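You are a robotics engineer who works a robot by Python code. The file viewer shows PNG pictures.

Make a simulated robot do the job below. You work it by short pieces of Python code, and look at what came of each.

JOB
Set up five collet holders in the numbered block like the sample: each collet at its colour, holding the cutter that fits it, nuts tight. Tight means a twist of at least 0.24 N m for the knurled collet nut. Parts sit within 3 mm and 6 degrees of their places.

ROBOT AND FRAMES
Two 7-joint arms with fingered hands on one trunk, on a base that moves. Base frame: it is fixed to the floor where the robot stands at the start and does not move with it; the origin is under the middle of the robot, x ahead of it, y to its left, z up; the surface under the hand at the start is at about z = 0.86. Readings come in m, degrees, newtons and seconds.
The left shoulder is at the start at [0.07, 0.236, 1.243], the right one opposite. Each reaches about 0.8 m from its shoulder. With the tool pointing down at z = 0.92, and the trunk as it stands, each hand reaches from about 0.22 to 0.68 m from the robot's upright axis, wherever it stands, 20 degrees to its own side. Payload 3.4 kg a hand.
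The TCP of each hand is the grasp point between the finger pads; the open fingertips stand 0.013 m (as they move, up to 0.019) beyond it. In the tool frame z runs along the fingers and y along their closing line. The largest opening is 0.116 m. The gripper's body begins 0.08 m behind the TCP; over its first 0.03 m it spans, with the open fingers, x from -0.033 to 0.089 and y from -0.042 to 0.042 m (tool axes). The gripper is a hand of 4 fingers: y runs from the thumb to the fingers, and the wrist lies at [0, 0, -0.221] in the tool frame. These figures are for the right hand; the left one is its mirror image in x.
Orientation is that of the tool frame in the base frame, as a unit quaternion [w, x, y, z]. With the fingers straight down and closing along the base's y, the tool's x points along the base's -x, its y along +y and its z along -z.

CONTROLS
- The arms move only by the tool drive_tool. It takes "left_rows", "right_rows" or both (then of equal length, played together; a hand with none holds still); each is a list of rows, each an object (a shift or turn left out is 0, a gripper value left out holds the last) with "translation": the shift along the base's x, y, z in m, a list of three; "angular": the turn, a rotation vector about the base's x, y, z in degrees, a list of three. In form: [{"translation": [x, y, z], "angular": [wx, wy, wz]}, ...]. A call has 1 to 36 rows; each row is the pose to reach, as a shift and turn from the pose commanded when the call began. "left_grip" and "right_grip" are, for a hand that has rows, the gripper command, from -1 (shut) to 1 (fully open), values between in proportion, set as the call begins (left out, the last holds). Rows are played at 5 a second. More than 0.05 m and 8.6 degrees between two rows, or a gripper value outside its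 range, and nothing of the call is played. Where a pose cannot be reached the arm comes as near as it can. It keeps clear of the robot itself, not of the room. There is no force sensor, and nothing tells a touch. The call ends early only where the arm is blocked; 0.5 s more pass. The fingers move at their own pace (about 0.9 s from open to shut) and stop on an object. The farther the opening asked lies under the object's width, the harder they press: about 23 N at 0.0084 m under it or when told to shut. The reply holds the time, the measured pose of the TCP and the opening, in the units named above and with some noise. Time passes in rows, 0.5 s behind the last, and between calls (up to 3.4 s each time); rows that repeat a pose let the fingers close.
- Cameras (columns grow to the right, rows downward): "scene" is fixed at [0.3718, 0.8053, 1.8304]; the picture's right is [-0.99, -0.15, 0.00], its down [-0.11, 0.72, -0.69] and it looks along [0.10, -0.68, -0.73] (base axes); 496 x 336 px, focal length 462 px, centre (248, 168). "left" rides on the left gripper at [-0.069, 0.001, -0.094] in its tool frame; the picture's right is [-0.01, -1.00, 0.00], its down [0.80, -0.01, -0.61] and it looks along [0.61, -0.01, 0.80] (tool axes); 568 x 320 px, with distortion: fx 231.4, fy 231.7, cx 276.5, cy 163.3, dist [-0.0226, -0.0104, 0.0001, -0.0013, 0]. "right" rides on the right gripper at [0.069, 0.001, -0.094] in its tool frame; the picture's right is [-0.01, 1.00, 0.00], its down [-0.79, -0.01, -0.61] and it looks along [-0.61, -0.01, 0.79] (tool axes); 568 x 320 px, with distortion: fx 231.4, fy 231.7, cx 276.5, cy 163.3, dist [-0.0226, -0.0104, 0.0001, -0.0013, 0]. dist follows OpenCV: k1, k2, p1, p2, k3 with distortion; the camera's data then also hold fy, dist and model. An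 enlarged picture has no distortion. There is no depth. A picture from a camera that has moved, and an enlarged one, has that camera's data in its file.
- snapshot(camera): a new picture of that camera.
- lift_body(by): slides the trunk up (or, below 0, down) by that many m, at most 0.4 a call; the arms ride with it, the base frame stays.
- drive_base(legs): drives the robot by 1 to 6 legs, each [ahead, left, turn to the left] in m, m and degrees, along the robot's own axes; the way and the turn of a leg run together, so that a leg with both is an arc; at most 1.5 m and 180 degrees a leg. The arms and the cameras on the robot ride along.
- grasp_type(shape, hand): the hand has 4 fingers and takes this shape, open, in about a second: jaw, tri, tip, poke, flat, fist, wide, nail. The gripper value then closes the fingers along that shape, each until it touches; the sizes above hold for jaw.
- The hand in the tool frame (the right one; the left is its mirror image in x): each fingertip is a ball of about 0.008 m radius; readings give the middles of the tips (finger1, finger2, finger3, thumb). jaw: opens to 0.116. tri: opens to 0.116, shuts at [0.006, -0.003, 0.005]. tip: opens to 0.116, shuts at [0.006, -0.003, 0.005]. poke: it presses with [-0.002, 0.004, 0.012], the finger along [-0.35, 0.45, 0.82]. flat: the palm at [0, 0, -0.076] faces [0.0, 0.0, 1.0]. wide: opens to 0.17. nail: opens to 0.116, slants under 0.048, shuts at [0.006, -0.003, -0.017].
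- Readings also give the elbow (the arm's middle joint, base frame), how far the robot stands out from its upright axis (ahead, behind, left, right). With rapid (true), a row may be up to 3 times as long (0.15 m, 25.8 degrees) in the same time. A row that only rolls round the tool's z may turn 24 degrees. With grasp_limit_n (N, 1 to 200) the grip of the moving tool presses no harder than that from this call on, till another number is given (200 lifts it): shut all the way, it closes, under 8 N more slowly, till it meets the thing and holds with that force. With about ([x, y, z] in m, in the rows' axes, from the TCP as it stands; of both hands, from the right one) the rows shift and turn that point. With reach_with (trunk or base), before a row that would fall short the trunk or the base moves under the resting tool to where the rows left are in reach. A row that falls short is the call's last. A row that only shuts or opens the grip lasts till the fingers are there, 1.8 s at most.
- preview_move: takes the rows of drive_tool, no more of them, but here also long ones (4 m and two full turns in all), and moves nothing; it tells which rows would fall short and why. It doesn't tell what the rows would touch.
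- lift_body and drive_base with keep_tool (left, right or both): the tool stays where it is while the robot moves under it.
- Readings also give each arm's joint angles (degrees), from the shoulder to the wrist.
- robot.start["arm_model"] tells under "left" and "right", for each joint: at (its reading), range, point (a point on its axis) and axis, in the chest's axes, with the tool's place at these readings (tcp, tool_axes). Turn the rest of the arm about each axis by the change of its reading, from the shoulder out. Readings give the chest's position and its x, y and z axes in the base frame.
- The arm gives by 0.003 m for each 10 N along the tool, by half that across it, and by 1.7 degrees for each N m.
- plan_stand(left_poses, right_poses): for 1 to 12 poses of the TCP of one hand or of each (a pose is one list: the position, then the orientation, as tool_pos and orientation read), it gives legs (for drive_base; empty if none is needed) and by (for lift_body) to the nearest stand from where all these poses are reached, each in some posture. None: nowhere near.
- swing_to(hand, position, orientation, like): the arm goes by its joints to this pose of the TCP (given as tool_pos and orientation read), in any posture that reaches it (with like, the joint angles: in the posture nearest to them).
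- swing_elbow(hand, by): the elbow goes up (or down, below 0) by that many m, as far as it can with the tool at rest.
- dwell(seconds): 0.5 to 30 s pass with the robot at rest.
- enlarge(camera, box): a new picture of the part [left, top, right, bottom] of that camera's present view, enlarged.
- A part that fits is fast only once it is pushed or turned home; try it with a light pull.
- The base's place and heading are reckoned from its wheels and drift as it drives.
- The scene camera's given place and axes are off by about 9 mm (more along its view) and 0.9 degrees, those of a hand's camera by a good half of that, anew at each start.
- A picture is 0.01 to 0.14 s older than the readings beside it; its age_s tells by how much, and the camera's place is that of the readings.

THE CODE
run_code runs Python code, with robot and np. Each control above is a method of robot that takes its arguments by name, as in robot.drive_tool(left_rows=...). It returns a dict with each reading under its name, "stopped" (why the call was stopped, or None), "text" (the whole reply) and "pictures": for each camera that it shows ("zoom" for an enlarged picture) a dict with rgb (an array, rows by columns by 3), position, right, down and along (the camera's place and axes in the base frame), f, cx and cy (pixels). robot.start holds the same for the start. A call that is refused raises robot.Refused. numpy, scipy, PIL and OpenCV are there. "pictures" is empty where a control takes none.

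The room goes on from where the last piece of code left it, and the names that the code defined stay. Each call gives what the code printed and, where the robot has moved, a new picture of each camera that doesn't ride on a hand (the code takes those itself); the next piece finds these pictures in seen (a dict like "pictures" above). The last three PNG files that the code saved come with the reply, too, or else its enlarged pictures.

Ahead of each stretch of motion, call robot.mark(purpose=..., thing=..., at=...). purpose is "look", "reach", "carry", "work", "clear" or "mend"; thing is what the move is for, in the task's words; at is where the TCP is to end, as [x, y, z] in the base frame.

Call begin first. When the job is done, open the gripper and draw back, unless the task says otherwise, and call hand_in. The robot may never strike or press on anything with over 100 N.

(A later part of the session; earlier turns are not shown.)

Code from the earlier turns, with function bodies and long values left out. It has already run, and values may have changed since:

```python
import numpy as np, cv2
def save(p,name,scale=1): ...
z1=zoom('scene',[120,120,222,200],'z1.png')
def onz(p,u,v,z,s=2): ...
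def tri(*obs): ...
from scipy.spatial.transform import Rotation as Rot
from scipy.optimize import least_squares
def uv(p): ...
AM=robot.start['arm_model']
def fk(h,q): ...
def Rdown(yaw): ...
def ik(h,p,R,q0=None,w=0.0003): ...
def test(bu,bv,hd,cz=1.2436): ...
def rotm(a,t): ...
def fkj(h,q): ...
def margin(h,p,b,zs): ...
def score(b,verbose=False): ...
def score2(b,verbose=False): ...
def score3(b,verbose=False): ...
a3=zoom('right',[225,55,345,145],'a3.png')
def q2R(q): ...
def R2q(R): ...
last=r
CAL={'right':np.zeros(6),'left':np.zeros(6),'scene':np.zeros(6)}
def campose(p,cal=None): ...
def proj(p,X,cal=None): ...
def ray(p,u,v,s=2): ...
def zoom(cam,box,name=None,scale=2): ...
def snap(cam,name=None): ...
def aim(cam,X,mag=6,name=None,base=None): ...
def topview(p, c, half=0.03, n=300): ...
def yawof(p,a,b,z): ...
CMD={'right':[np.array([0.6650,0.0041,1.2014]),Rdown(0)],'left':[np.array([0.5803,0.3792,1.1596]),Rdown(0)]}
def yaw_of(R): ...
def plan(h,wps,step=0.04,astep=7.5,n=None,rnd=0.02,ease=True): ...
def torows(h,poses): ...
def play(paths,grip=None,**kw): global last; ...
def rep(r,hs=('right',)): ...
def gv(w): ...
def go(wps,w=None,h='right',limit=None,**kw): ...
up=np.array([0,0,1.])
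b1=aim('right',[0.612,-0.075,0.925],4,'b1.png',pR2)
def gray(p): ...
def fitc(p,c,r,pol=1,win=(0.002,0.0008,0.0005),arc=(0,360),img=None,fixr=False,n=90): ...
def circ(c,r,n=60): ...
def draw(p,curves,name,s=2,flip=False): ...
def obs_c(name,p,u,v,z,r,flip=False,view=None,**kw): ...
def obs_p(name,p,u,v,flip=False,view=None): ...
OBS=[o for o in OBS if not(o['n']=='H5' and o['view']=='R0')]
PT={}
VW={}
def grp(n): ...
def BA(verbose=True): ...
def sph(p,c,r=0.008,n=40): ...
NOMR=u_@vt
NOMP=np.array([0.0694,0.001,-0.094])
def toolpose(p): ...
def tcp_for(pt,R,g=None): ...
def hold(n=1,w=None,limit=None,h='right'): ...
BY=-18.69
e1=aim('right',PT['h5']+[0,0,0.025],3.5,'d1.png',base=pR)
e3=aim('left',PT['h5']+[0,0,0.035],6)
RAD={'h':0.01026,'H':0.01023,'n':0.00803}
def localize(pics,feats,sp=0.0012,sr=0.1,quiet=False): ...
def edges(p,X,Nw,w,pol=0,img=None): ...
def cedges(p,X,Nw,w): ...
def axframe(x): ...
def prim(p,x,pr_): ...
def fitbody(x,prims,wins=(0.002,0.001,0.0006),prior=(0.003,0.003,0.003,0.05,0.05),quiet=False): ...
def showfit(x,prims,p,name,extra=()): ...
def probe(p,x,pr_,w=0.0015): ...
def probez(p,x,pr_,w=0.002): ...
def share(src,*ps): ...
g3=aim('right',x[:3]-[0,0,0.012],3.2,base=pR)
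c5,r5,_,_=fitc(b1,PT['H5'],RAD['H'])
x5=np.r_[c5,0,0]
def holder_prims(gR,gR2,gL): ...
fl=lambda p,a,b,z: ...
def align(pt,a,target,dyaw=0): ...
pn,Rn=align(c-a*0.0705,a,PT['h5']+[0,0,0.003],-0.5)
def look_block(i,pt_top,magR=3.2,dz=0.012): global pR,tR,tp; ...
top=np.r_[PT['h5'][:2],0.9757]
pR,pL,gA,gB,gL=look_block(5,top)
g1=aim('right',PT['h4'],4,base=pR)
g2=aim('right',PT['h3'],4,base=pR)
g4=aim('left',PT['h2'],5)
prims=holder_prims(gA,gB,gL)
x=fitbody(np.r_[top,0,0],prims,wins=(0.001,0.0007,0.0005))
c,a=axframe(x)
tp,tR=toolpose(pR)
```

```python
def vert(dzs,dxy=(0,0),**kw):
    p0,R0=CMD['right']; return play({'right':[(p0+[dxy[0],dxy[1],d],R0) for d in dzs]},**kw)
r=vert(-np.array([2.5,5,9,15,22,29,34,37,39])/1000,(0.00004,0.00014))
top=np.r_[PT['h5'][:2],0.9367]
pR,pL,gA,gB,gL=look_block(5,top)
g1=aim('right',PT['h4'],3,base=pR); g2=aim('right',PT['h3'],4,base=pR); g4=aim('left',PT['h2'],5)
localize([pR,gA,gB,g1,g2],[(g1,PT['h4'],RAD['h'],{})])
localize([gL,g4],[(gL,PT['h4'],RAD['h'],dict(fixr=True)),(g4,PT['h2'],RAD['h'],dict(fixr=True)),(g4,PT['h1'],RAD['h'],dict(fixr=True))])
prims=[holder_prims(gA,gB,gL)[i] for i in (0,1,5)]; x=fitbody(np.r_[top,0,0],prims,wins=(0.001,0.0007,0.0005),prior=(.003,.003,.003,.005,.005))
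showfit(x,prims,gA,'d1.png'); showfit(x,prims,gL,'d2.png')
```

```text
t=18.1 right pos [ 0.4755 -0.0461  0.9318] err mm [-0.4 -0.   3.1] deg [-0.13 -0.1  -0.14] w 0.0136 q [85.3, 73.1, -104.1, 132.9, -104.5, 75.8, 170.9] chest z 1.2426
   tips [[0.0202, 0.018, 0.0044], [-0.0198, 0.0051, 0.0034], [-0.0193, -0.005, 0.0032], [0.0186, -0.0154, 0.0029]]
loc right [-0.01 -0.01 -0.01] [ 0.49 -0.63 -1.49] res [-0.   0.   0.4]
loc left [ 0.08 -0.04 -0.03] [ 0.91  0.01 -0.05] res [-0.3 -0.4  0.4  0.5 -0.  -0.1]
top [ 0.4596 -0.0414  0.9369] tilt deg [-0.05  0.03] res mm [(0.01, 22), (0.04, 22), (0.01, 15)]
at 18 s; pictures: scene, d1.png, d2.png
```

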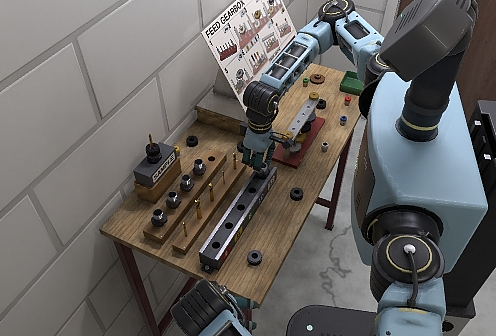

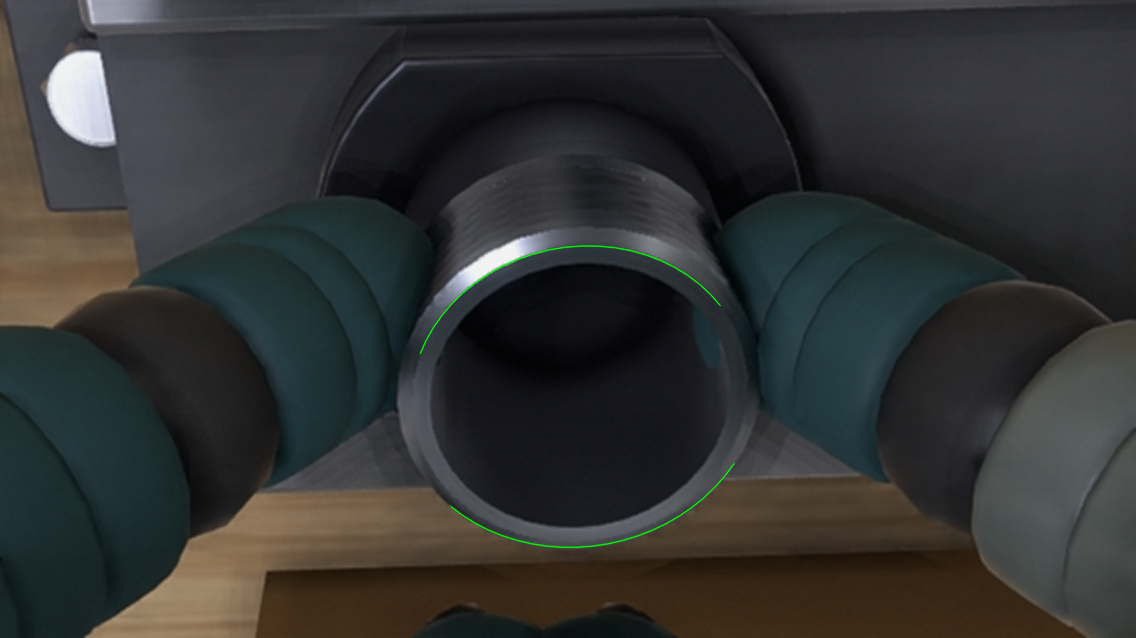

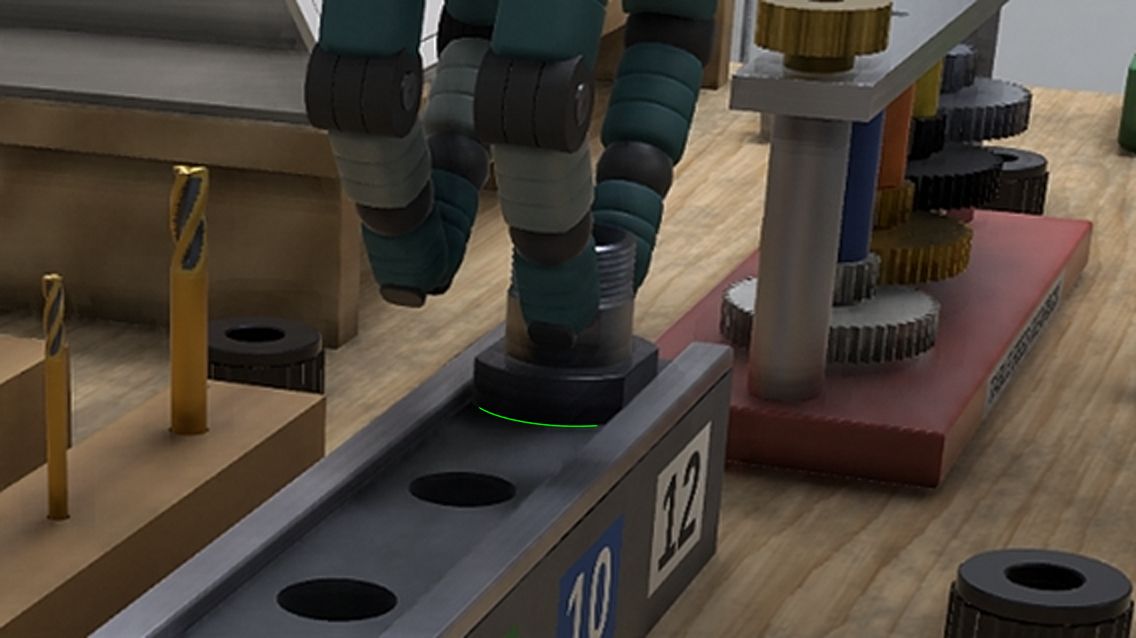

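```python
def seq(*parts):
    """chain several plan() calls"""
    sv=[c.copy() for c in CMD['right']]; path=[]
    for wps,kw in parts:
        path+=plan('right',wps,**kw); CMD['right']=list(path[-1])
    CMD['right']=sv; return path
def check(path):
    t=robot.preview_move(right_rows=torows('right',path))['text']
    if not t.startswith('every row'): print(t); raise RuntimeError('not in reach')
def release(thing,w):
    robot.mark(purpose='clear',thing=thing,at=CMD['right'][0].tolist()); return hold(1,w=w)
def reach(thing,pg,Rg,ztrav,w=None,step=0.04,slow=0.02):
    p0=CMD['right'][0]; robot.mark(purpose='reach',thing=thing,at=[float(v) for v in pg])
    path=seq(([([p0[0],p0[1],max(ztrav,p0[2])],None),([pg[0],pg[1],ztrav],Rg),(pg,Rg)],dict(step=step,rnd=slow)))
    check(path); return play({'right':path},None if w is None else {'right':gv(w)})
def see_rim(X,r,mag=3.5,name='d1.png',**kw):
    global pR,tp,tR
    pR=snap('right'); g=aim('right',X,mag,base=pR); tp,tR=toolpose(pR)
    c,rr,e,n=fitc(g,X,r,**kw); o=campose(g)[0]; c2=o+(c-o)*r/rr
    tips=np.array(last['right_fingertips'])@tR.T+tp
    draw(g,[circ(c,rr)]+[sph(g,t) for t in tips],name); t=tR.T@(c2-tp)
    print('rim in tool mm',(t*1000).round(2),'fit',round(e,3),n,'| on plane',(tR.T@(c-tp)*1000).round(2),'dia',round(rr*2000,2)); return t,g
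HY={5:1.9,4:-6.1,3:-15.2,2:-23.8,1:-32.8}
release('collet holder',0.040)
OFF=np.array([-0.002,-0.0022,-0.001])
Rg=Rdown(HY[4]); pg=tcp_for(PT['H4']+[0,0,-0.011],Rg)
reach('collet holder',pg,Rg,0.985,step=0.03)
t,g=see_rim(PT['H4'],RAD['H'],3)
```

```text
t=19.5 right pos [ 0.4753 -0.0493  0.929 ] err mm [-0.6 -3.2  0.3] deg [-0.11  0.02 -0.25] w 0.0401 q [85.0, 73.1, -104.3, 132.7, -104.8, 75.6, 170.8] chest z 1.2411
   tips [[0.0191, 0.0289, 0.0054], [-0.02, 0.0269, 0.005], [-0.0194, -0.0276, 0.0055], [0.0184, -0.0284, 0.0042]]
t=22.4 right pos [ 0.6541 -0.0327  0.9299] err mm [-0.6 -0.5  0.1] deg [-0.11  0.01 -0.44] w 0.0403 q [83.7, 43.8, -97.0, 85.8, -93.8, 78.4, 139.0] chest z 1.2433
   tips [[0.0191, 0.0289, 0.0054], [-0.0194, 0.0276, 0.005], [-0.0194, -0.0276, 0.0055], [0.0184, -0.0284, 0.0042]]
rim in tool mm [19.99 -0.61 -6.41] fit 0.013 78 | on plane [19.52 -0.57 -5.47] dia 20.67
at 22 s; pictures: scene, d1.png
```

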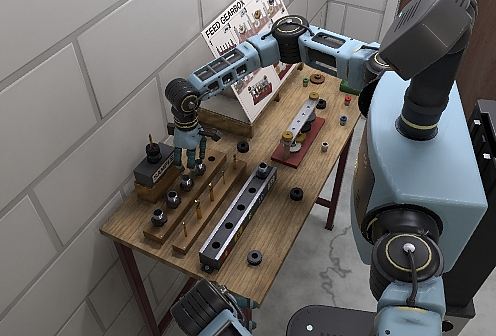

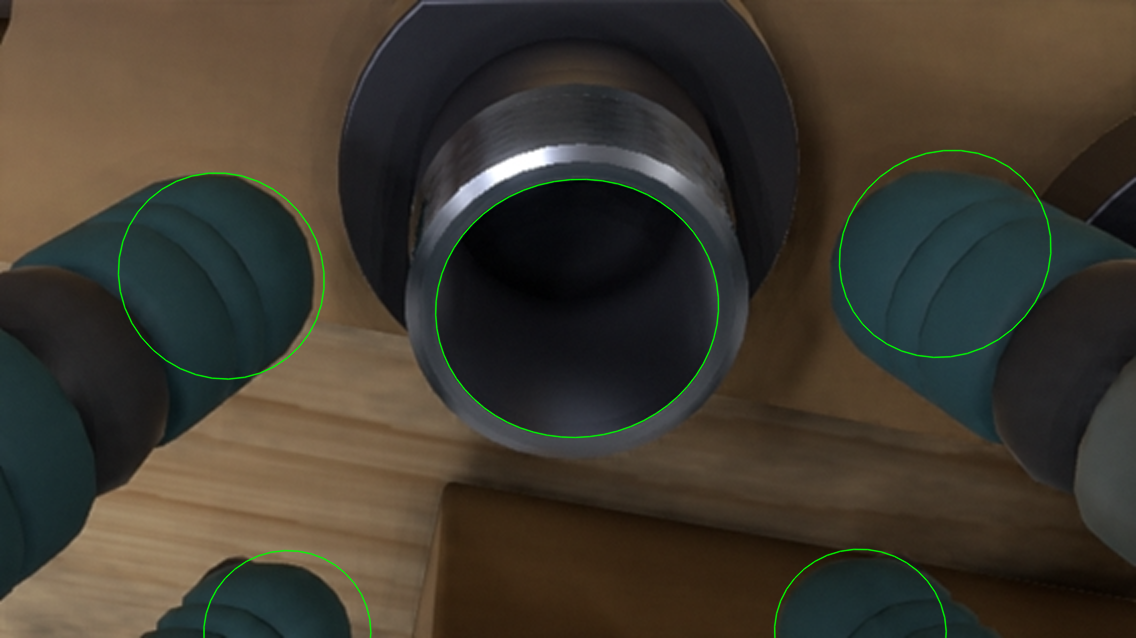

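```python
def carry(thing,ph,Rp,lift_slow,ztrav,step=0.03,slowstep=0.01,at=None,rnd=0.025):
    p0=CMD['right'][0].copy(); robot.mark(purpose='carry',thing=thing,at=[float(v) for v in (ph if at is None else at)])
    path=seq(([(p0+[0,0,lift_slow],None)],dict(step=slowstep,ease=False)),([([p0[0],p0[1],ztrav+0.004],None),([ph[0],ph[1],ztrav],Rp),(ph,Rp)],dict(step=step,rnd=rnd)))
    check(path); return play({'right':path})
def loc_block(i,pR,pL,picsR,picsL,free,arc=(95,225)):
    fr=[(picsR[-1],PT['h%d'%i],RAD['h'],dict(arc=arc,fixr=True))]; ex=[]
    for j in (i-1,i-2):
        if j in free:
            g=aim('right',PT['h%d'%j],4,base=pR); ex.append(g); fr.append((g,PT['h%d'%j],RAD['h'],{}))
    localize([pR]+picsR+ex,fr)
    fl=[];ex=[]
    for j in free:
        g=aim('left',PT['h%d'%j],6,base=pL); ex.append(g); fl.append((g,PT['h%d'%j],RAD['h'],dict(fixr=True)))
    localize([pL]+picsL+ex,fl)
def measure_holder(i,top):
    global pR,pL,gA,gB,gL,x,tp,tR
    pR,pL,gA,gB,gL=look_block(i,top)
    loc_block(i,pR,pL,[gA,gB],[gL],list(range(1,i+1)))
    tp,tR=toolpose(pR); top=tp+tR@TOP; prims=holder_prims(gA,gB,gL)
    x=fitbody(np.r_[top,0,0],prims[3:]+prims[2:3],wins=(0.002,0.001),prior=(.002,.002,.002,.02,.02),quiet=True)
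    x=fitbody(x,prims,wins=(0.0009,0.0007,0.0005)); c,a=axframe(x)
    print('bottom-hole mm',((c-a*0.0705-PT['h%d'%i])*1000).round(2),'seen-cmd',tp-CMD['right'][0],'top in tool',tR.T@(c-tp))
    draw(gA,[prim(gA,x,q[1])[0] for q in prims[:3]]+[circ(PT['h%d'%i],RAD['h'])],'d1.png'); showfit(x,prims,gL,'d2.png'); return c,a
TOP=np.array([0.0195,-0.0003,-0.0066])
hold(2,w=0,limit=12)
OFF=np.array([-0.0008,-0.0013,0.0])
Rp=Rdown(BY); ph=tcp_for(PT['h4']+[0,0,0.0705+0.011],Rp,TOP)
carry('collet holder',ph,Rp,0.028,1.03,at=ph-[0,0,0.047])
c,a=measure_holder(4,PT['h4']+[0,0,0.0815])
```

```text
t=24.1 right pos [ 0.6541 -0.0327  0.93  ] err mm [-0.6 -0.5  0.2] deg [-0.11  0.01 -0.44] w 0.0157 q [83.7, 43.9, -97.0, 85.9, -93.8, 78.3, 139.0] chest z 1.2432
   tips [[0.0192, 0.0214, 0.0053], [-0.0195, 0.0065, 0.0052], [-0.0185, -0.0064, 0.0045], [0.0192, -0.0198, 0.0047]]
right hand would fall short: row 15 (row 15: joint 3, 7 at its end (1 is at the shoulder); short by 0.012 m and 1.0 degrees; another posture of the arm reaches the last pose; with reach_with the robot looks for a place from which the rows are in reach)
right fingertips at the last pose, as now bent (base frame): [[0.487, 0.04, 0.973], [0.519, 0.015, 0.973], [0.514, 0.001, 0.973], [0.474, 0.001, 0.973]]
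Traceback (most recent call last):
  File "code36", line 29, in <module>
    carry('collet holder',ph,Rp,0.028,1.03,at=ph-[0,0,0.047])
    ~~~~~^^^^^^^^^^^^^^^^^^^^^^^^^^^^^^^^^^^^^^^^^^^^^^^^^^^^
  File "code36", line 5, in carry
    check(path); return play({'right':path})
    ~~~~~^^^^^^
  File "code35", line 10, in check
    if not t.startswith('every row'): print(t); raise RuntimeError('not in reach')
                                                ^^^^^^^^^^^^^^^^^^^^^^^^^^^^^^^^^^
RuntimeError: not in reach
at 24 s; pictures: scene
```

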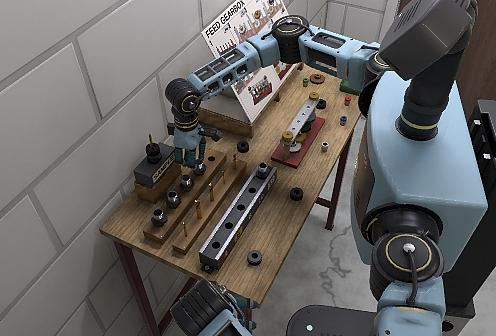

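```python
def ikw(p,R,q0=None,cz=None):
    cp=np.array(last['chest position']).copy(); cR=np.array(last['chest axes']).T
    if cz: cp[2]=cz
    m=AM['right']; lo,hi=np.array(m['range'],float).T; lo[6]=-720; hi[6]=720
    q0=np.clip(np.array(last['right_joint angles'] if q0 is None else q0,float),lo+1,hi-1); pc=cR.T@(p-cp); Rc=cR.T@R
    def f(q):
        pp,RR,_,_=fkj('right',q); return np.r_[(pp-pc)*100,Rot.from_matrix(RR@Rc.T).as_rotvec()*30,(q[2]+97)*0.002]
    s=least_squares(f,q0,bounds=(lo,hi)); return s.x.round(1),round(np.linalg.norm(s.fun[:3])*10,1)
for i in range(5,0,-1):
    R=Rdown(BY); print(i,[ikw(tcp_for(np.r_[PT['h%d'%i][:2],z],R),R) for z in (0.925,0.975)])
for i in range(5,0,-1):
    R=Rdown(BY-25); print(i,[ikw(tcp_for(np.r_[PT['h%d'%i][:2],z],R),R) for z in (0.925,)], ikw(tcp_for(PT['H%d'%i]-[0,0,.011],Rdown(HY[i]-25)),Rdown(HY[i]-25)))
for i in range(5,0,-1):
    R=Rdown(BY-180); print(i,[ikw(tcp_for(np.r_[PT['h%d'%i][:2],z],R),R,[85,60,-97,120,-95,80,0]) for z in (0.925,1.0)])
```

```text
5 [(array([  78.4,   70.8,  -97. ,  130.3, -104.7,   78.9,  169.8]), np.float64(0.0)), (array([ 88.1,  72.4, -97. , 133. , -96.4,  84. , 169.6]), np.float64(0.0))]
4 [(array([  79.5,   56.3,  -97. ,  124.5, -103.8,   80.5,  178.4]), np.float64(0.0)), (array([ 88.7,  57.4, -97. , 127. , -95.5,  83.9, 178.6]), np.float64(0.0))]
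3 [(array([  80.6,   42.2,  -97. ,  116. , -102.2,   81.2,  183.8]), np.float64(0.0)), (array([ 89.2,  43. , -97. , 118.4, -94.1,  83.6, 184.2]), np.float64(0.0))]
2 [(array([  81.4,   28.7,  -97. ,  105. , -100.2,   81.3,  186.2]), np.float64(0.0)), (array([ 89.6,  29.3, -97. , 107.2, -92.4,  83.2, 186.8]), np.float64(0.0))]
1 [(array([ 82. ,  15.3, -97. ,  91.2, -98. ,  81.1, 185.7]), np.float64(0.0)), (array([ 89.8,  15.9, -97. ,  93.5, -90.6,  82.9, 186.3]), np.float64(0.0))]
5 [(array([  78.2,   72.7,  -97. ,  131.2, -104.9,   78.7,  193.8]), np.float64(0.0))] (array([ 83.1,  55. , -97. ,  90.5, -94.1,  77.4, 149.3]), np.float64(0.0))
4 [(array([  79.3,   58.1,  -97. ,  125.7, -104.1,   80.4,  202.8]), np.float64(0.0))] (array([ 83.3,  44.8, -97. ,  85.5, -93.9,  78. , 162.5]), np.float64(0.0))
3 [(array([  80.4,   44. ,  -97. ,  117.5, -102.5,   81.2,  208.6]), np.float64(0.0))] (array([ 83.4,  33.7, -97. ,  77.9, -93.1,  78.5, 175. ]), np.float64(0.0))
2 [(array([  81.3,   30.3,  -97. ,  106.8, -100.6,   81.3,  211.4]), np.float64(0.0))] (array([ 83.4,  21.5, -97. ,  66.7, -92. ,  78.9, 184.6]), np.float64(0.0))
1 [(array([ 81.9,  17. , -97. ,  93.4, -98.4,  81.2, 211.2]), np.float64(0.0))] (array([ 82.9,   7.1, -97. ,  50. , -90.4,  79.4, 191.1]), np.float64(0.0))
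5 [(array([  76.1,   72.9,  -97. ,  138. , -108. ,   79.7,   -4.4]), np.float64(0.0)), (array([ 92.8,  75. , -97. , 141.6, -92.9,  86.8,  -4.8]), np.float64(0.0))]
4 [(array([  77.7,   57. ,  -97. ,  131.7, -106.7,   81.7,    5. ]), np.float64(0.0)), (array([ 93.2,  58.2, -97. , 135. , -91.8,  85.8,   5.4]), np.float64(0.0))]
3 [(array([  79.1,   42.1,  -97. ,  122.7, -104.6,   82.5,   10.8]), np.float64(0.0)), (array([ 93.7,  42.8, -97. , 125.8, -90.4,  84.8,  11.4]), np.float64(0.0))]
2 [(array([  80.3,   28.2,  -97. ,  111.4, -102.3,   82.4,   13.2]), np.float64(0.0)), (array([ 94. ,  28.7, -97. , 114.3, -88.8,  83.9,  13.9]), np.float64(0.0))]
1 [(array([ 81.1,  14.9, -97. ,  97.7, -99.8,  82. ,  12.7]), np.float64(0.0)), (array([ 94.1,  15.4, -97. , 100.5, -87.1,  83.5,  13.4]), np.float64(0.0))]
at 24 s; pictures: none, as the robot has not moved
```

```python
FY=BY+180
def loc_block(i,pR,pL,picsR,picsL,free,arc=None):
    X=PT['h%d'%i]; o=campose(pR)[0]; hd=np.degrees(np.arctan2(o[1]-X[1],o[0]-X[0])); arc=arc or (hd-65,hd+65)
    fr=[(picsR[-1],X,RAD['h'],dict(arc=arc,fixr=True))]; ex=[]
    for j in (i-1,i-2):
        if j in free:
            g=aim('right',PT['h%d'%j],4,base=pR); ex.append(g); fr.append((g,PT['h%d'%j],RAD['h'],{}))
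    localize([pR]+picsR+ex,fr,sp=0.002); localize([pR]+picsR+ex,fr,sp=0.002,quiet=True)
    fl=[];ex=[]
    for j in free:
        g=aim('left',PT['h%d'%j],6,base=pL); ex.append(g); fl.append((g,PT['h%d'%j],RAD['h'],dict(fixr=True)))
    localize([pL]+picsL+ex,fl)
Rp=Rdown(FY); ph=tcp_for(PT['h4']+[0,0,0.0705+0.011],Rp,TOP)
carry('collet holder',ph,Rp,0.028,1.03,at=ph-[0,0,0.047])
pR=snap('right','r.png')
g1=aim('right',PT['h3'],4,base=pR); g2=aim('right',PT['h2'],4,base=pR); g5=aim('right',PT['nB'],5,'d3.png',base=pR)
for g,n in ((g1,'h3'),(g2,'h2')): print(n,fitc(g,PT[n],RAD['h'],win=(0.004,0.001,0.0005)),PT[n])
```

```text
t=31.2 right pos [0.4606 0.0268 0.9792] err mm [-1.8 -0.2  2.1] deg [-0.3   0.28  0.05] w 0.0004 q [89.4, 58.1, -97.8, 135.3, -96.1, 84.6, 6.1] chest z 1.2412
   tips [[0.0192, 0.0052, 0.0039], [-0.0184, 0.0042, 0.0043], [-0.019, -0.0055, 0.005], [0.0188, -0.0059, 0.0039]]
h3 (array([0.502 , 0.0834, 0.9022]), np.float64(0.010359782466920937), 0.021905739898259863, 90) [0.5007 0.0805 0.9022]
h2 (array([0.5227, 0.1446, 0.9022]), np.float64(0.010357739804579729), 0.026264024796478908, 90) [0.5213 0.1412 0.9022]
at 31 s; pictures: scene, r.png, d3.png
```

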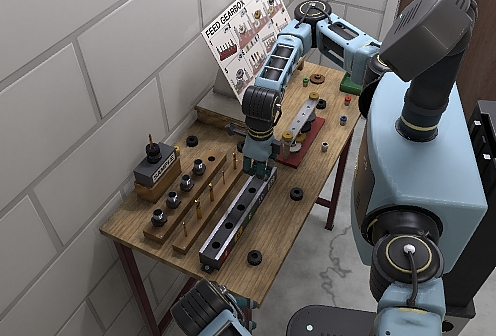

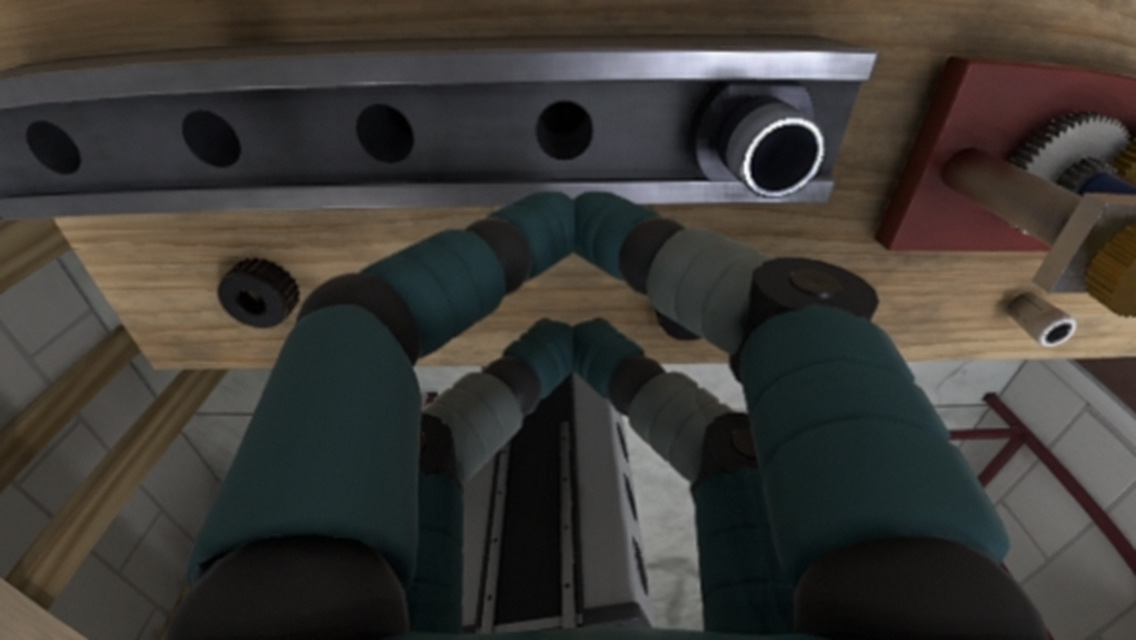

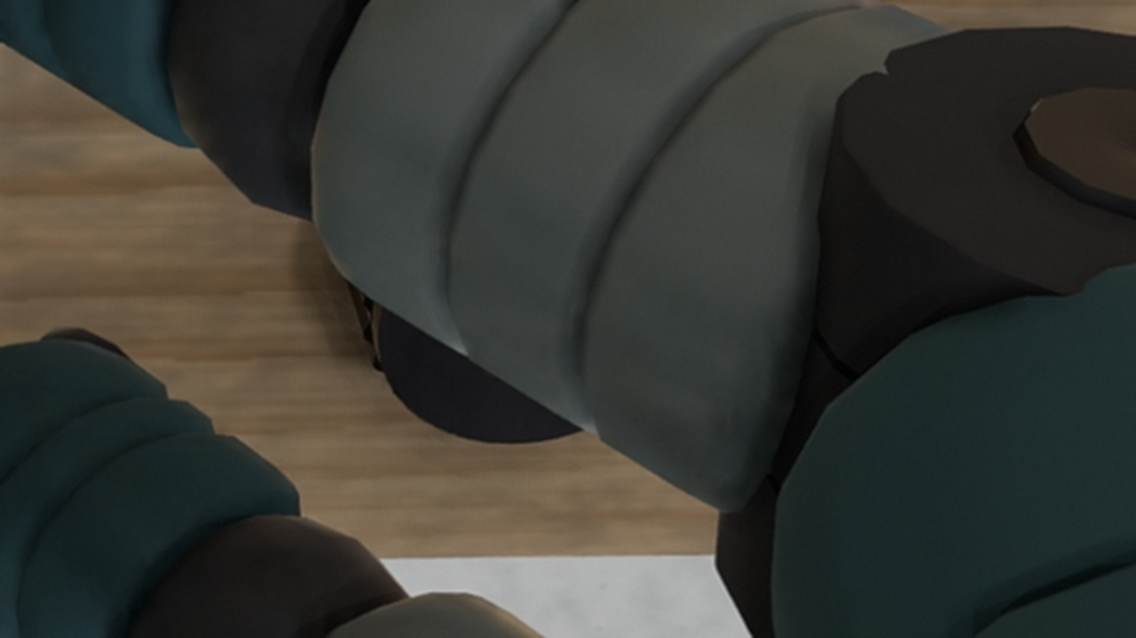

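```python
s2=zoom('scene',[135,125,265,240],'d1.png')
pL=snap('left'); e3=aim('left',PT['H3']-[0,0,0.02],5,base=pL); draw(e3,[circ(PT['H%d'%i],RAD['H']) for i in (2,3,4)],'d2.png',flip=True)
s3=aim('scene',PT['H4'],6); draw(s3,[circ(PT['H%d'%i],RAD['H']) for i in (3,4,5)],'d3.png')
```

```text
at 31 s; pictures: d1.png, d2.png, d3.png
```

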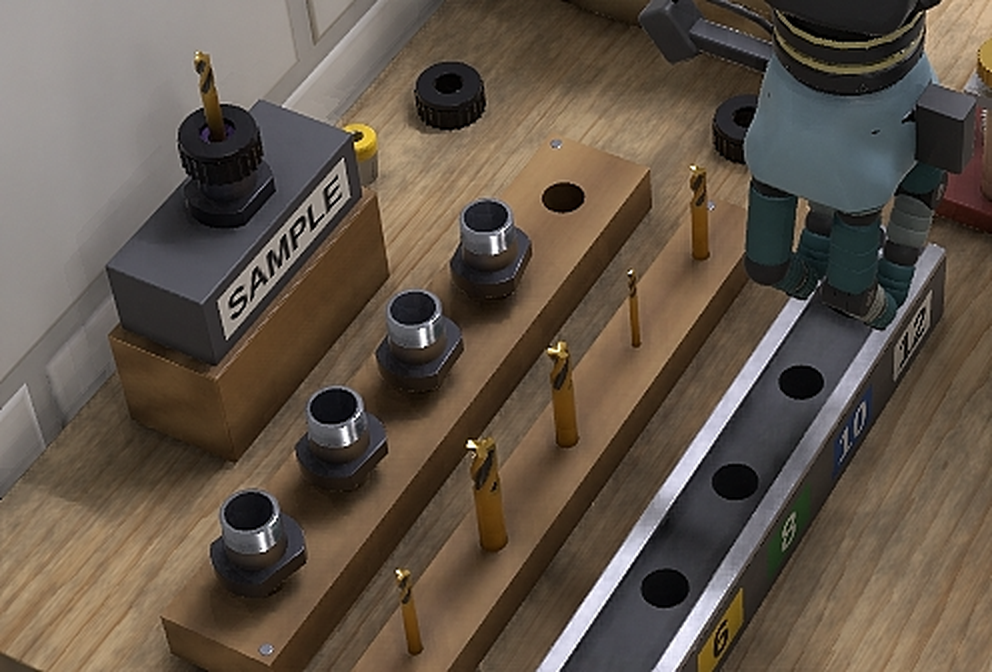

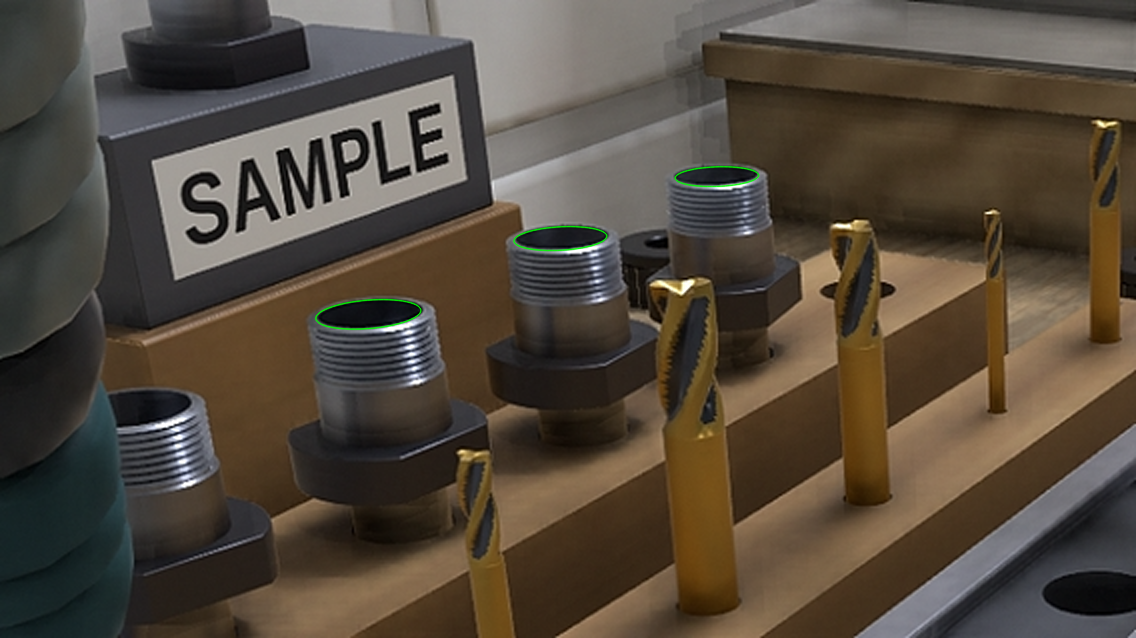

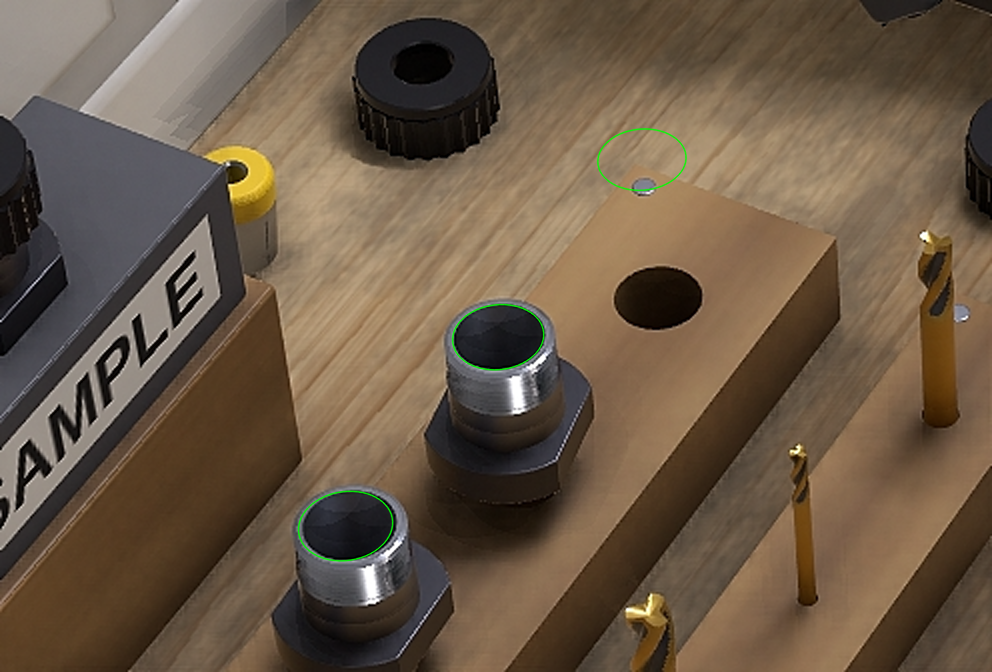

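```python
def obs_w(name,p,X,r,view,**kw):
    c,rr,e,n=fitc(p,X,r,**kw); o,_=campose(p)
    OBS.append(dict(n=name,p=p,m=proj(p,c),k=rr/(o[2]-c[2]),view=view)); print(name,view,c,round(rr*2000,2),round(e,3),n)
for n in ('h1','h2','h3','h4'):
    X=PT[n]+[0.0013,0.003,0]; obs_w(n,aim('right',X,4,base=pR),X,RAD['h'],'R4')
X=PT['nA']+[0.0013,0.003,0]; g=aim('right',X,6,base=pR); obs_w('nA',g,X,RAD['n'],'R4',pol=0); draw(g,[OBS[-1]['p'] is g and circ(onz(g,*OBS[-1]['m'],X[2],1),RAD['n'])],'d1.png')
obs_w('H4',aim('scene',PT['H4'],6),PT['H4'],RAD['H'],'Sx'); OBS.pop()
gw=zoom('right',[480,125,568,195],'d2.png')
OLD={k:v.copy() for k,v in PT.items()}; OLDCAL={k:v.copy() for k,v in CAL.items()}
st=BA()
```

```text
h1 R4 [0.5434 0.2059 0.9021] 20.73 0.023 90
h2 R4 [0.5227 0.1446 0.9022] 20.72 0.023 90
h3 R4 [0.502  0.0834 0.9022] 20.71 0.022 90
h4 R4 [0.4813 0.0223 0.9022] 20.69 0.02 90
nA R4 [0.4492 0.2061 0.8768] 15.36 0.046 88
H4 Sx [ 0.6336 -0.0325  0.9348] 20.51 0.037 90
right deg [ 0.18 -0.3  -0.06] mm [-4.   5.7  1.3] sd [0.12 0.1  0.1 ] [0.4 1.4 1.6]
left deg [0.53 0.16 0.02] mm [0.4 0.7 0.6] sd [0.08 0.12 0.11] [1.  1.7 1.5]
scene deg [-0.17 -0.01  0.55] mm [3.5 1.1 2.6] sd [0.06 0.11 0.13] [2.4 1.8 2.9]
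start off [0.0015 0.0005 0.0004] rad {'H': np.float64(0.01020013248840831), 'h': np.float64(0.010235952776470119), 'n': np.float64(0.007973574515752063)} cost 43.391232285169664
L0 [ 0.02 -0.02 -0.01] [-0.   0.  -0.4]
L2 [ 0.   -0.02  0.03] [0.  0.1 0.4]
R0 [-0.03  0.01  0.01] [0.  0.  0.4]
R1 [-0.1   0.03 -0.  ] [-0.  -0.5 -0.3]
R2 [ 0.11 -0.03 -0.  ] [0.1 0.3 0.3]
R4 [-0.01 -0.   -0.01] [-0.  -0.  -0.4]
S [ 0. -0. -0.] [-0. -0. -0.]
H1 [0.6952 0.1509 0.9356] [0.5 0.6 1.9]
H2 [0.6748 0.0903 0.9356] [0.5 0.5 1.9]
H3 [0.6544 0.0297 0.9356] [0.4 0.5 1.9]
H4 [ 0.634  -0.0309  0.9356] [0.4 0.4 1.9]
H5 [ 0.6136 -0.0915  0.9356] [0.5 0.4 1.9]
c10 [0.5823 0.0539 0.9465] [0.4 0.5 1.9]
c12 [0.6026 0.1152 0.9505] [0.5 0.6 1.9]
c4 [ 0.5618 -0.0072  0.9342] [0.4 0.5 1.9]
c6 [0.6231 0.1747 0.9377] [0.6 0.7 1.9]
h1 [0.5419 0.2026 0.9032] [0.5 0.5 1.9]
h2 [0.5215 0.1421 0.9032] [0.5 0.5 1.9]
h3 [0.5011 0.0815 0.9032] [0.4 0.4 1.9]
h4 [0.4806 0.0209 0.9032] [0.4 0.4 1.9]
h5 [ 0.4602 -0.0397  0.9032] [0.4 0.5 1.9]
nA [0.4488 0.2027 0.878 ] [0.6 0.6 1.9]
nB [ 0.3637 -0.012   0.878 ] [0.5 0.6 1.9]
yel [ 0.7241 -0.1185  0.891 ] [0.7 0.6 2. ]
[('nB', 'L2', [-0.32, -0.09], 0.0), ('yel', 'R1', [-0.19, -0.31], 0.0), ('yel', 'S', [-0.4, 0.07], 0.0), ('c4', 'R2', [-0.44, -0.27], 0.0), ('c10', 'R2', [-0.15, 0.63], 0.0), ('c12', 'R2', [0.85, 0.18], 0.0), ('c10', 'L2', [-0.68, -0.16], 0.0), ('c12', 'L2', [0.48, -0.16], 0.0), ('c6', 'L2', [-0.04, -0.55], 0.0), ('c6', 'S', [0.06, -0.44], 0.0), ('c4', 'R0', [0.43, 0.21], 0.0), ('c12', 'R0', [-1.01, -0.27], 0.0), ('nA', 'R4', [-0.02, -0.03], -0.361)]
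at 31 s; pictures: d1.png, d2.png
```

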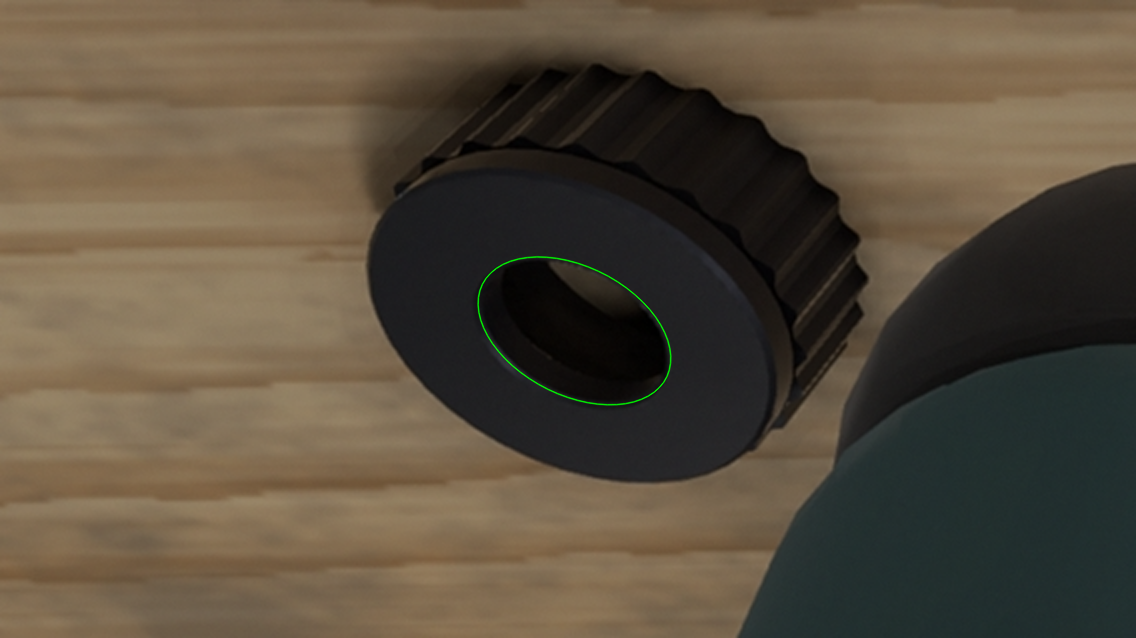

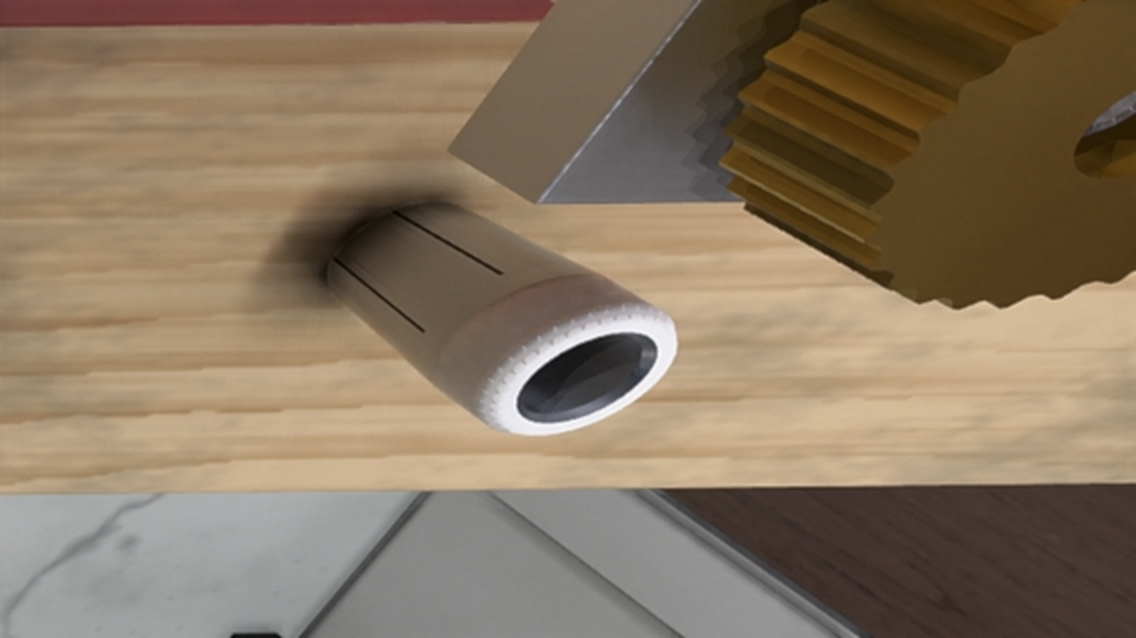

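```python
OBS[-1]['k']=None; OBS[-1]['sg']=0.0003
import io,contextlib
with contextlib.redirect_stdout(io.StringIO()): st=BA()
print(CAL,PT['h5'],PT['H4'])
def conv(t,c0,c1):
    Y=Rot.from_rotvec(c0[:3]).inv().apply(NOMR.T@(t-NOMP)-c0[3:]); return NOMP+NOMR@(c1[3:]+Rot.from_rotvec(c1[:3]).apply(Y))
TOP=conv(np.array([0.0198,-0.0006,-0.0066]),OLDCAL['right'],CAL['right']); print('TOP',TOP, 'pinch',conv(np.array([0.0196,-0.0007,0.005]),OLDCAL['right'],CAL['right']))
# fold the start offset into the scene camera
o,R=campose(s3); Rs=rotm([0,0,1],st[2]); o2=Rs@o+[st[0],st[1],0]; R2=Rs@R; o0,R0=campose(s3,np.zeros(6))
CALS_BA=CAL['scene'].copy(); CAL['scene']=np.r_[Rot.from_matrix(R0.T@R2).as_rotvec(),R0.T@(o2-o0)]
RAD.update(h=0.010245,H=0.01021,n=0.008)
print('seen-cmd now',toolpose(pR)[0]+VW['R4'][3:]-CMD['right'][0])
ob=aim('scene',PT['H4'],6); print(fitc(ob,PT['H4'],RAD['H']),PT['H4'])
print('H4 flat yaw',yawof(s3,(593,404),(558,466),PT['H4'][2]-0.0245))
sx=tri((z1,316,122),(a3,531,562)); print('sample cutter top',sx,uv(sx[0]))
```

```text
{'right': array([ 0.0025, -0.0055, -0.0011, -0.0039,  0.0054,  0.0014]), 'left': array([0.0093, 0.0026, 0.0002, 0.0005, 0.0006, 0.0006]), 'scene': array([-0.0033, -0.0001,  0.0094,  0.0034,  0.0009,  0.0027])} [ 0.4602 -0.0397  0.9031] [ 0.634  -0.0309  0.9354]
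TOP [ 0.0192  0.0009 -0.0061] pinch [0.019  0.0008 0.0055]
seen-cmd now [-0.001   0.0006  0.0016]
(array([ 0.6345, -0.0306,  0.9354]), np.float64(0.010221570210923146), 0.0397223026267924, 90) [ 0.634  -0.0309  0.9354]
H4 flat yaw (np.float64(-10.843965248567415), np.float64(0.020326283843964794))
sample cutter top (array([0.7417, 0.0011, 1.0512]), [0.5, 0.5]) [0.7026 0.2376 1.0512]
at 31 s; pictures: 128_zoom.png
```

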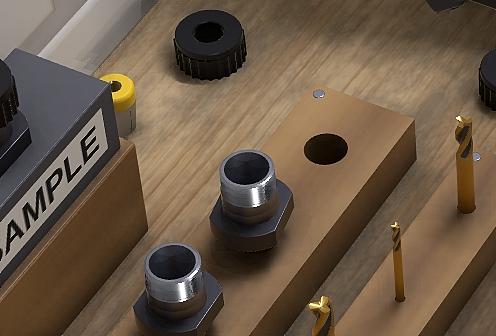

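```python
def flat_yaw(p,x,yaw0):
    c,a=axframe(x); o=campose(p)[0]
    for w in (0.002,0.0008,0.0005):
        n=np.array([np.cos(np.radians(yaw0)),np.sin(np.radians(yaw0)),0]); n-=a*(n@a); n/=np.linalg.norm(n)
        if n@(o-c)<0: n=-n
        t=np.cross(a,n); s_=np.linspace(-.0095,.0095,25); X=c-a*0.0245+n*(0.016 if w==0.002 else d0)+s_[:,None]*t
        s,ok,y=cedges(p,X,np.tile(n,(25,1)),w)
        sol=least_squares(lambda k:(k[0]+k[1]*s_-s)[ok],[np.median(s),0],loss='cauchy',f_scale=0.0001,x_scale=[1e-3,.1]).x
        d0=(0.016 if w==0.002 else d0)+sol[0]; yaw0-=np.degrees(sol[1])
    print('flat yaw',round(yaw0,2),'dist',round(d0*1000,2)); return yaw0
PIN=np.array([0.019,0.0008,0.005]); OFF=np.array([-0.0015,-0.0003,0.0])
Rg=Rdown(HY[4]+180); pg=tcp_for(PT['H4'],Rg,TOP)
robot.mark(purpose='mend',thing='collet holder',at=pg.tolist())
p0=CMD['right'][0]; path=seq(([([(p0[0]+pg[0])/2,(p0[1]+pg[1])/2,0.99],None),([pg[0],pg[1],0.99],Rg),(pg,Rg)],dict(step=0.03,rnd=0.02)))
path=seq(([([pg[0],pg[1],0.99],Rg),(pg,Rg)],dict(step=0.03,rnd=0.02))); check(path)
play({'right':path},{'right':gv(0.040)},grasp_limit_n=200)
t,g=see_rim(PT['H4'],RAD['H'],3)
g=aim('right',PT['H4']-[0,0,0.018],3,base=pR); fy=flat_yaw(g,np.r_[tp+tR@t,0,0],HY[4]); save(g,'d2.png',2)
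```

```text
t=33.8 right pos [ 0.615  -0.0296  0.9309] err mm [-1.5 -2.   1.6] deg [ 0.11 -0.01 -0.09] w 0.0395 q [83.5, 49.6, -97.5, 97.5, -95.9, 78.0, -35.1] chest z 1.2454
   tips [[0.0191, 0.0278, 0.0045], [-0.019, 0.0278, 0.0048], [-0.0192, -0.0285, 0.0043], [0.0188, -0.0283, 0.0046]]
rim in tool mm [20.61  0.21 -5.2 ] fit 0.011 71 | on plane [20.82  0.19 -5.63] dia 20.32
flat yaw -7.32 dist 17.81
at 34 s; pictures: scene, d1.png, d2.png
```

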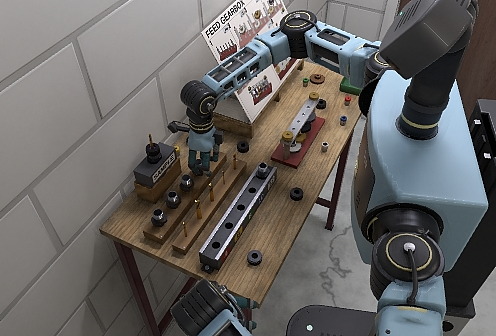

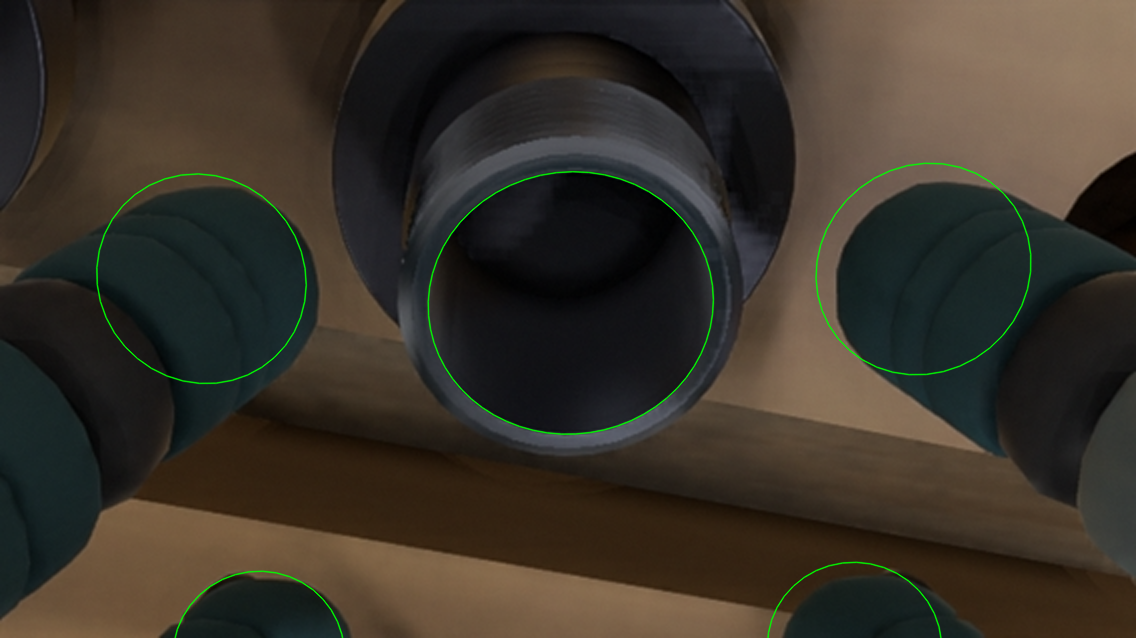

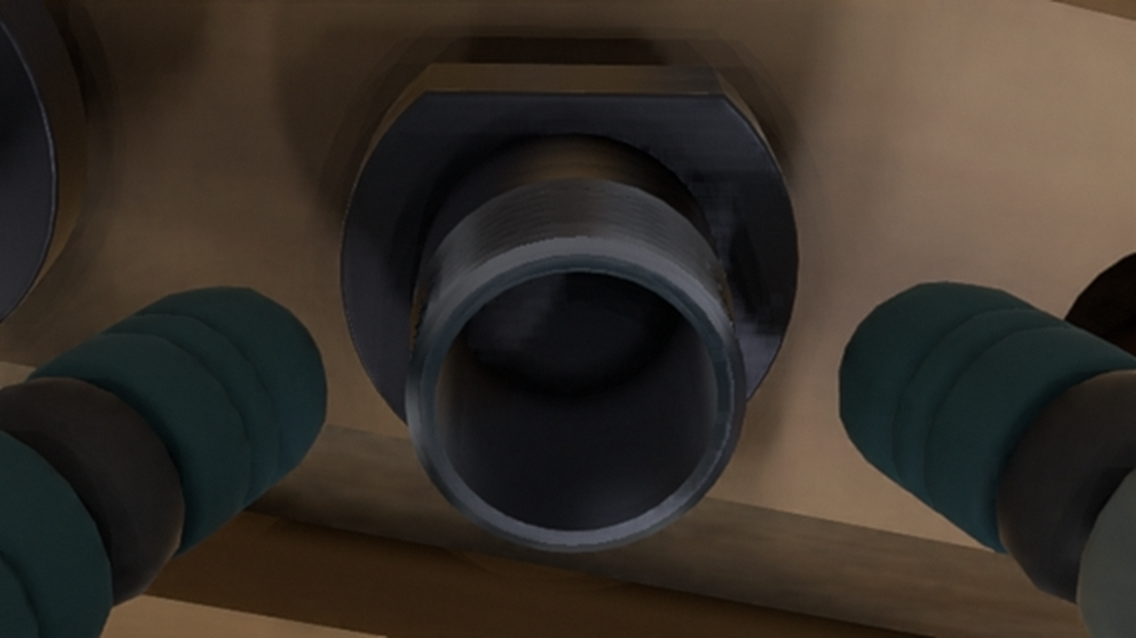

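```python
def gap(): t=np.array(last['right_fingertips']); return round((t[0,1]-t[3,1]-0.016)*1000,1)
d=tR@(t-TOP); d[2]=-0.002
play({'right':[(CMD['right'][0]+d,CMD['right'][1])]})
hold(2,w=0); print('gap',gap())
robot.mark(purpose='carry',thing='collet holder',at=[0.462,0.027,0.931])
vert([0.004,0.011,0.02,0.03]); print('gap',gap())
pR=snap('right'); g=aim('right',PT['H4']+[0,0,0.02],3,'d1.png',base=pR)
e3=aim('left',PT['H4'],6); draw(e3,[],'d2.png',flip=True)
```

```text
t=34.3 right pos [ 0.617  -0.0279  0.9289] err mm [-1.  -0.8  1.6] deg [ 0.11 -0.01 -0.09] w 0.0395 q [83.2, 49.1, -97.6, 96.7, -96.0, 77.7, -35.4] chest z 1.2454
   tips [[0.0191, 0.0278, 0.0045], [-0.019, 0.0278, 0.0048], [-0.0192, -0.0285, 0.0043], [0.0188, -0.0283, 0.0046]]
t=36.0 right pos [ 0.617 -0.028  0.929] err mm [-1.  -0.9  1.7] deg [ 0.11 -0.01 -0.09] w 0.0136 q [83.2, 49.1, -97.6, 96.7, -96.0, 77.7, -35.4] chest z 1.2454
   tips [[0.0194, 0.0202, 0.0047], [-0.0198, 0.007, 0.0048], [-0.0192, -0.0071, 0.0054], [0.0194, -0.0201, 0.0049]]
gap 24.3
t=37.3 right pos [ 0.6171 -0.0279  0.9581] err mm [-0.9 -0.8  0.8] deg [ 0.11 -0.01 -0.09] w 0.0142 q [85.8, 50.1, -95.7, 98.5, -94.0, 81.3, -35.1] chest z 1.2453
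   tips [[0.0195, 0.0175, 0.0044], [-0.0191, 0.0053, 0.0025], [-0.0192, -0.0056, 0.0035], [0.0194, -0.0155, 0.0033]]
gap 17.0
at 37 s; pictures: scene, d1.png, d2.png
```

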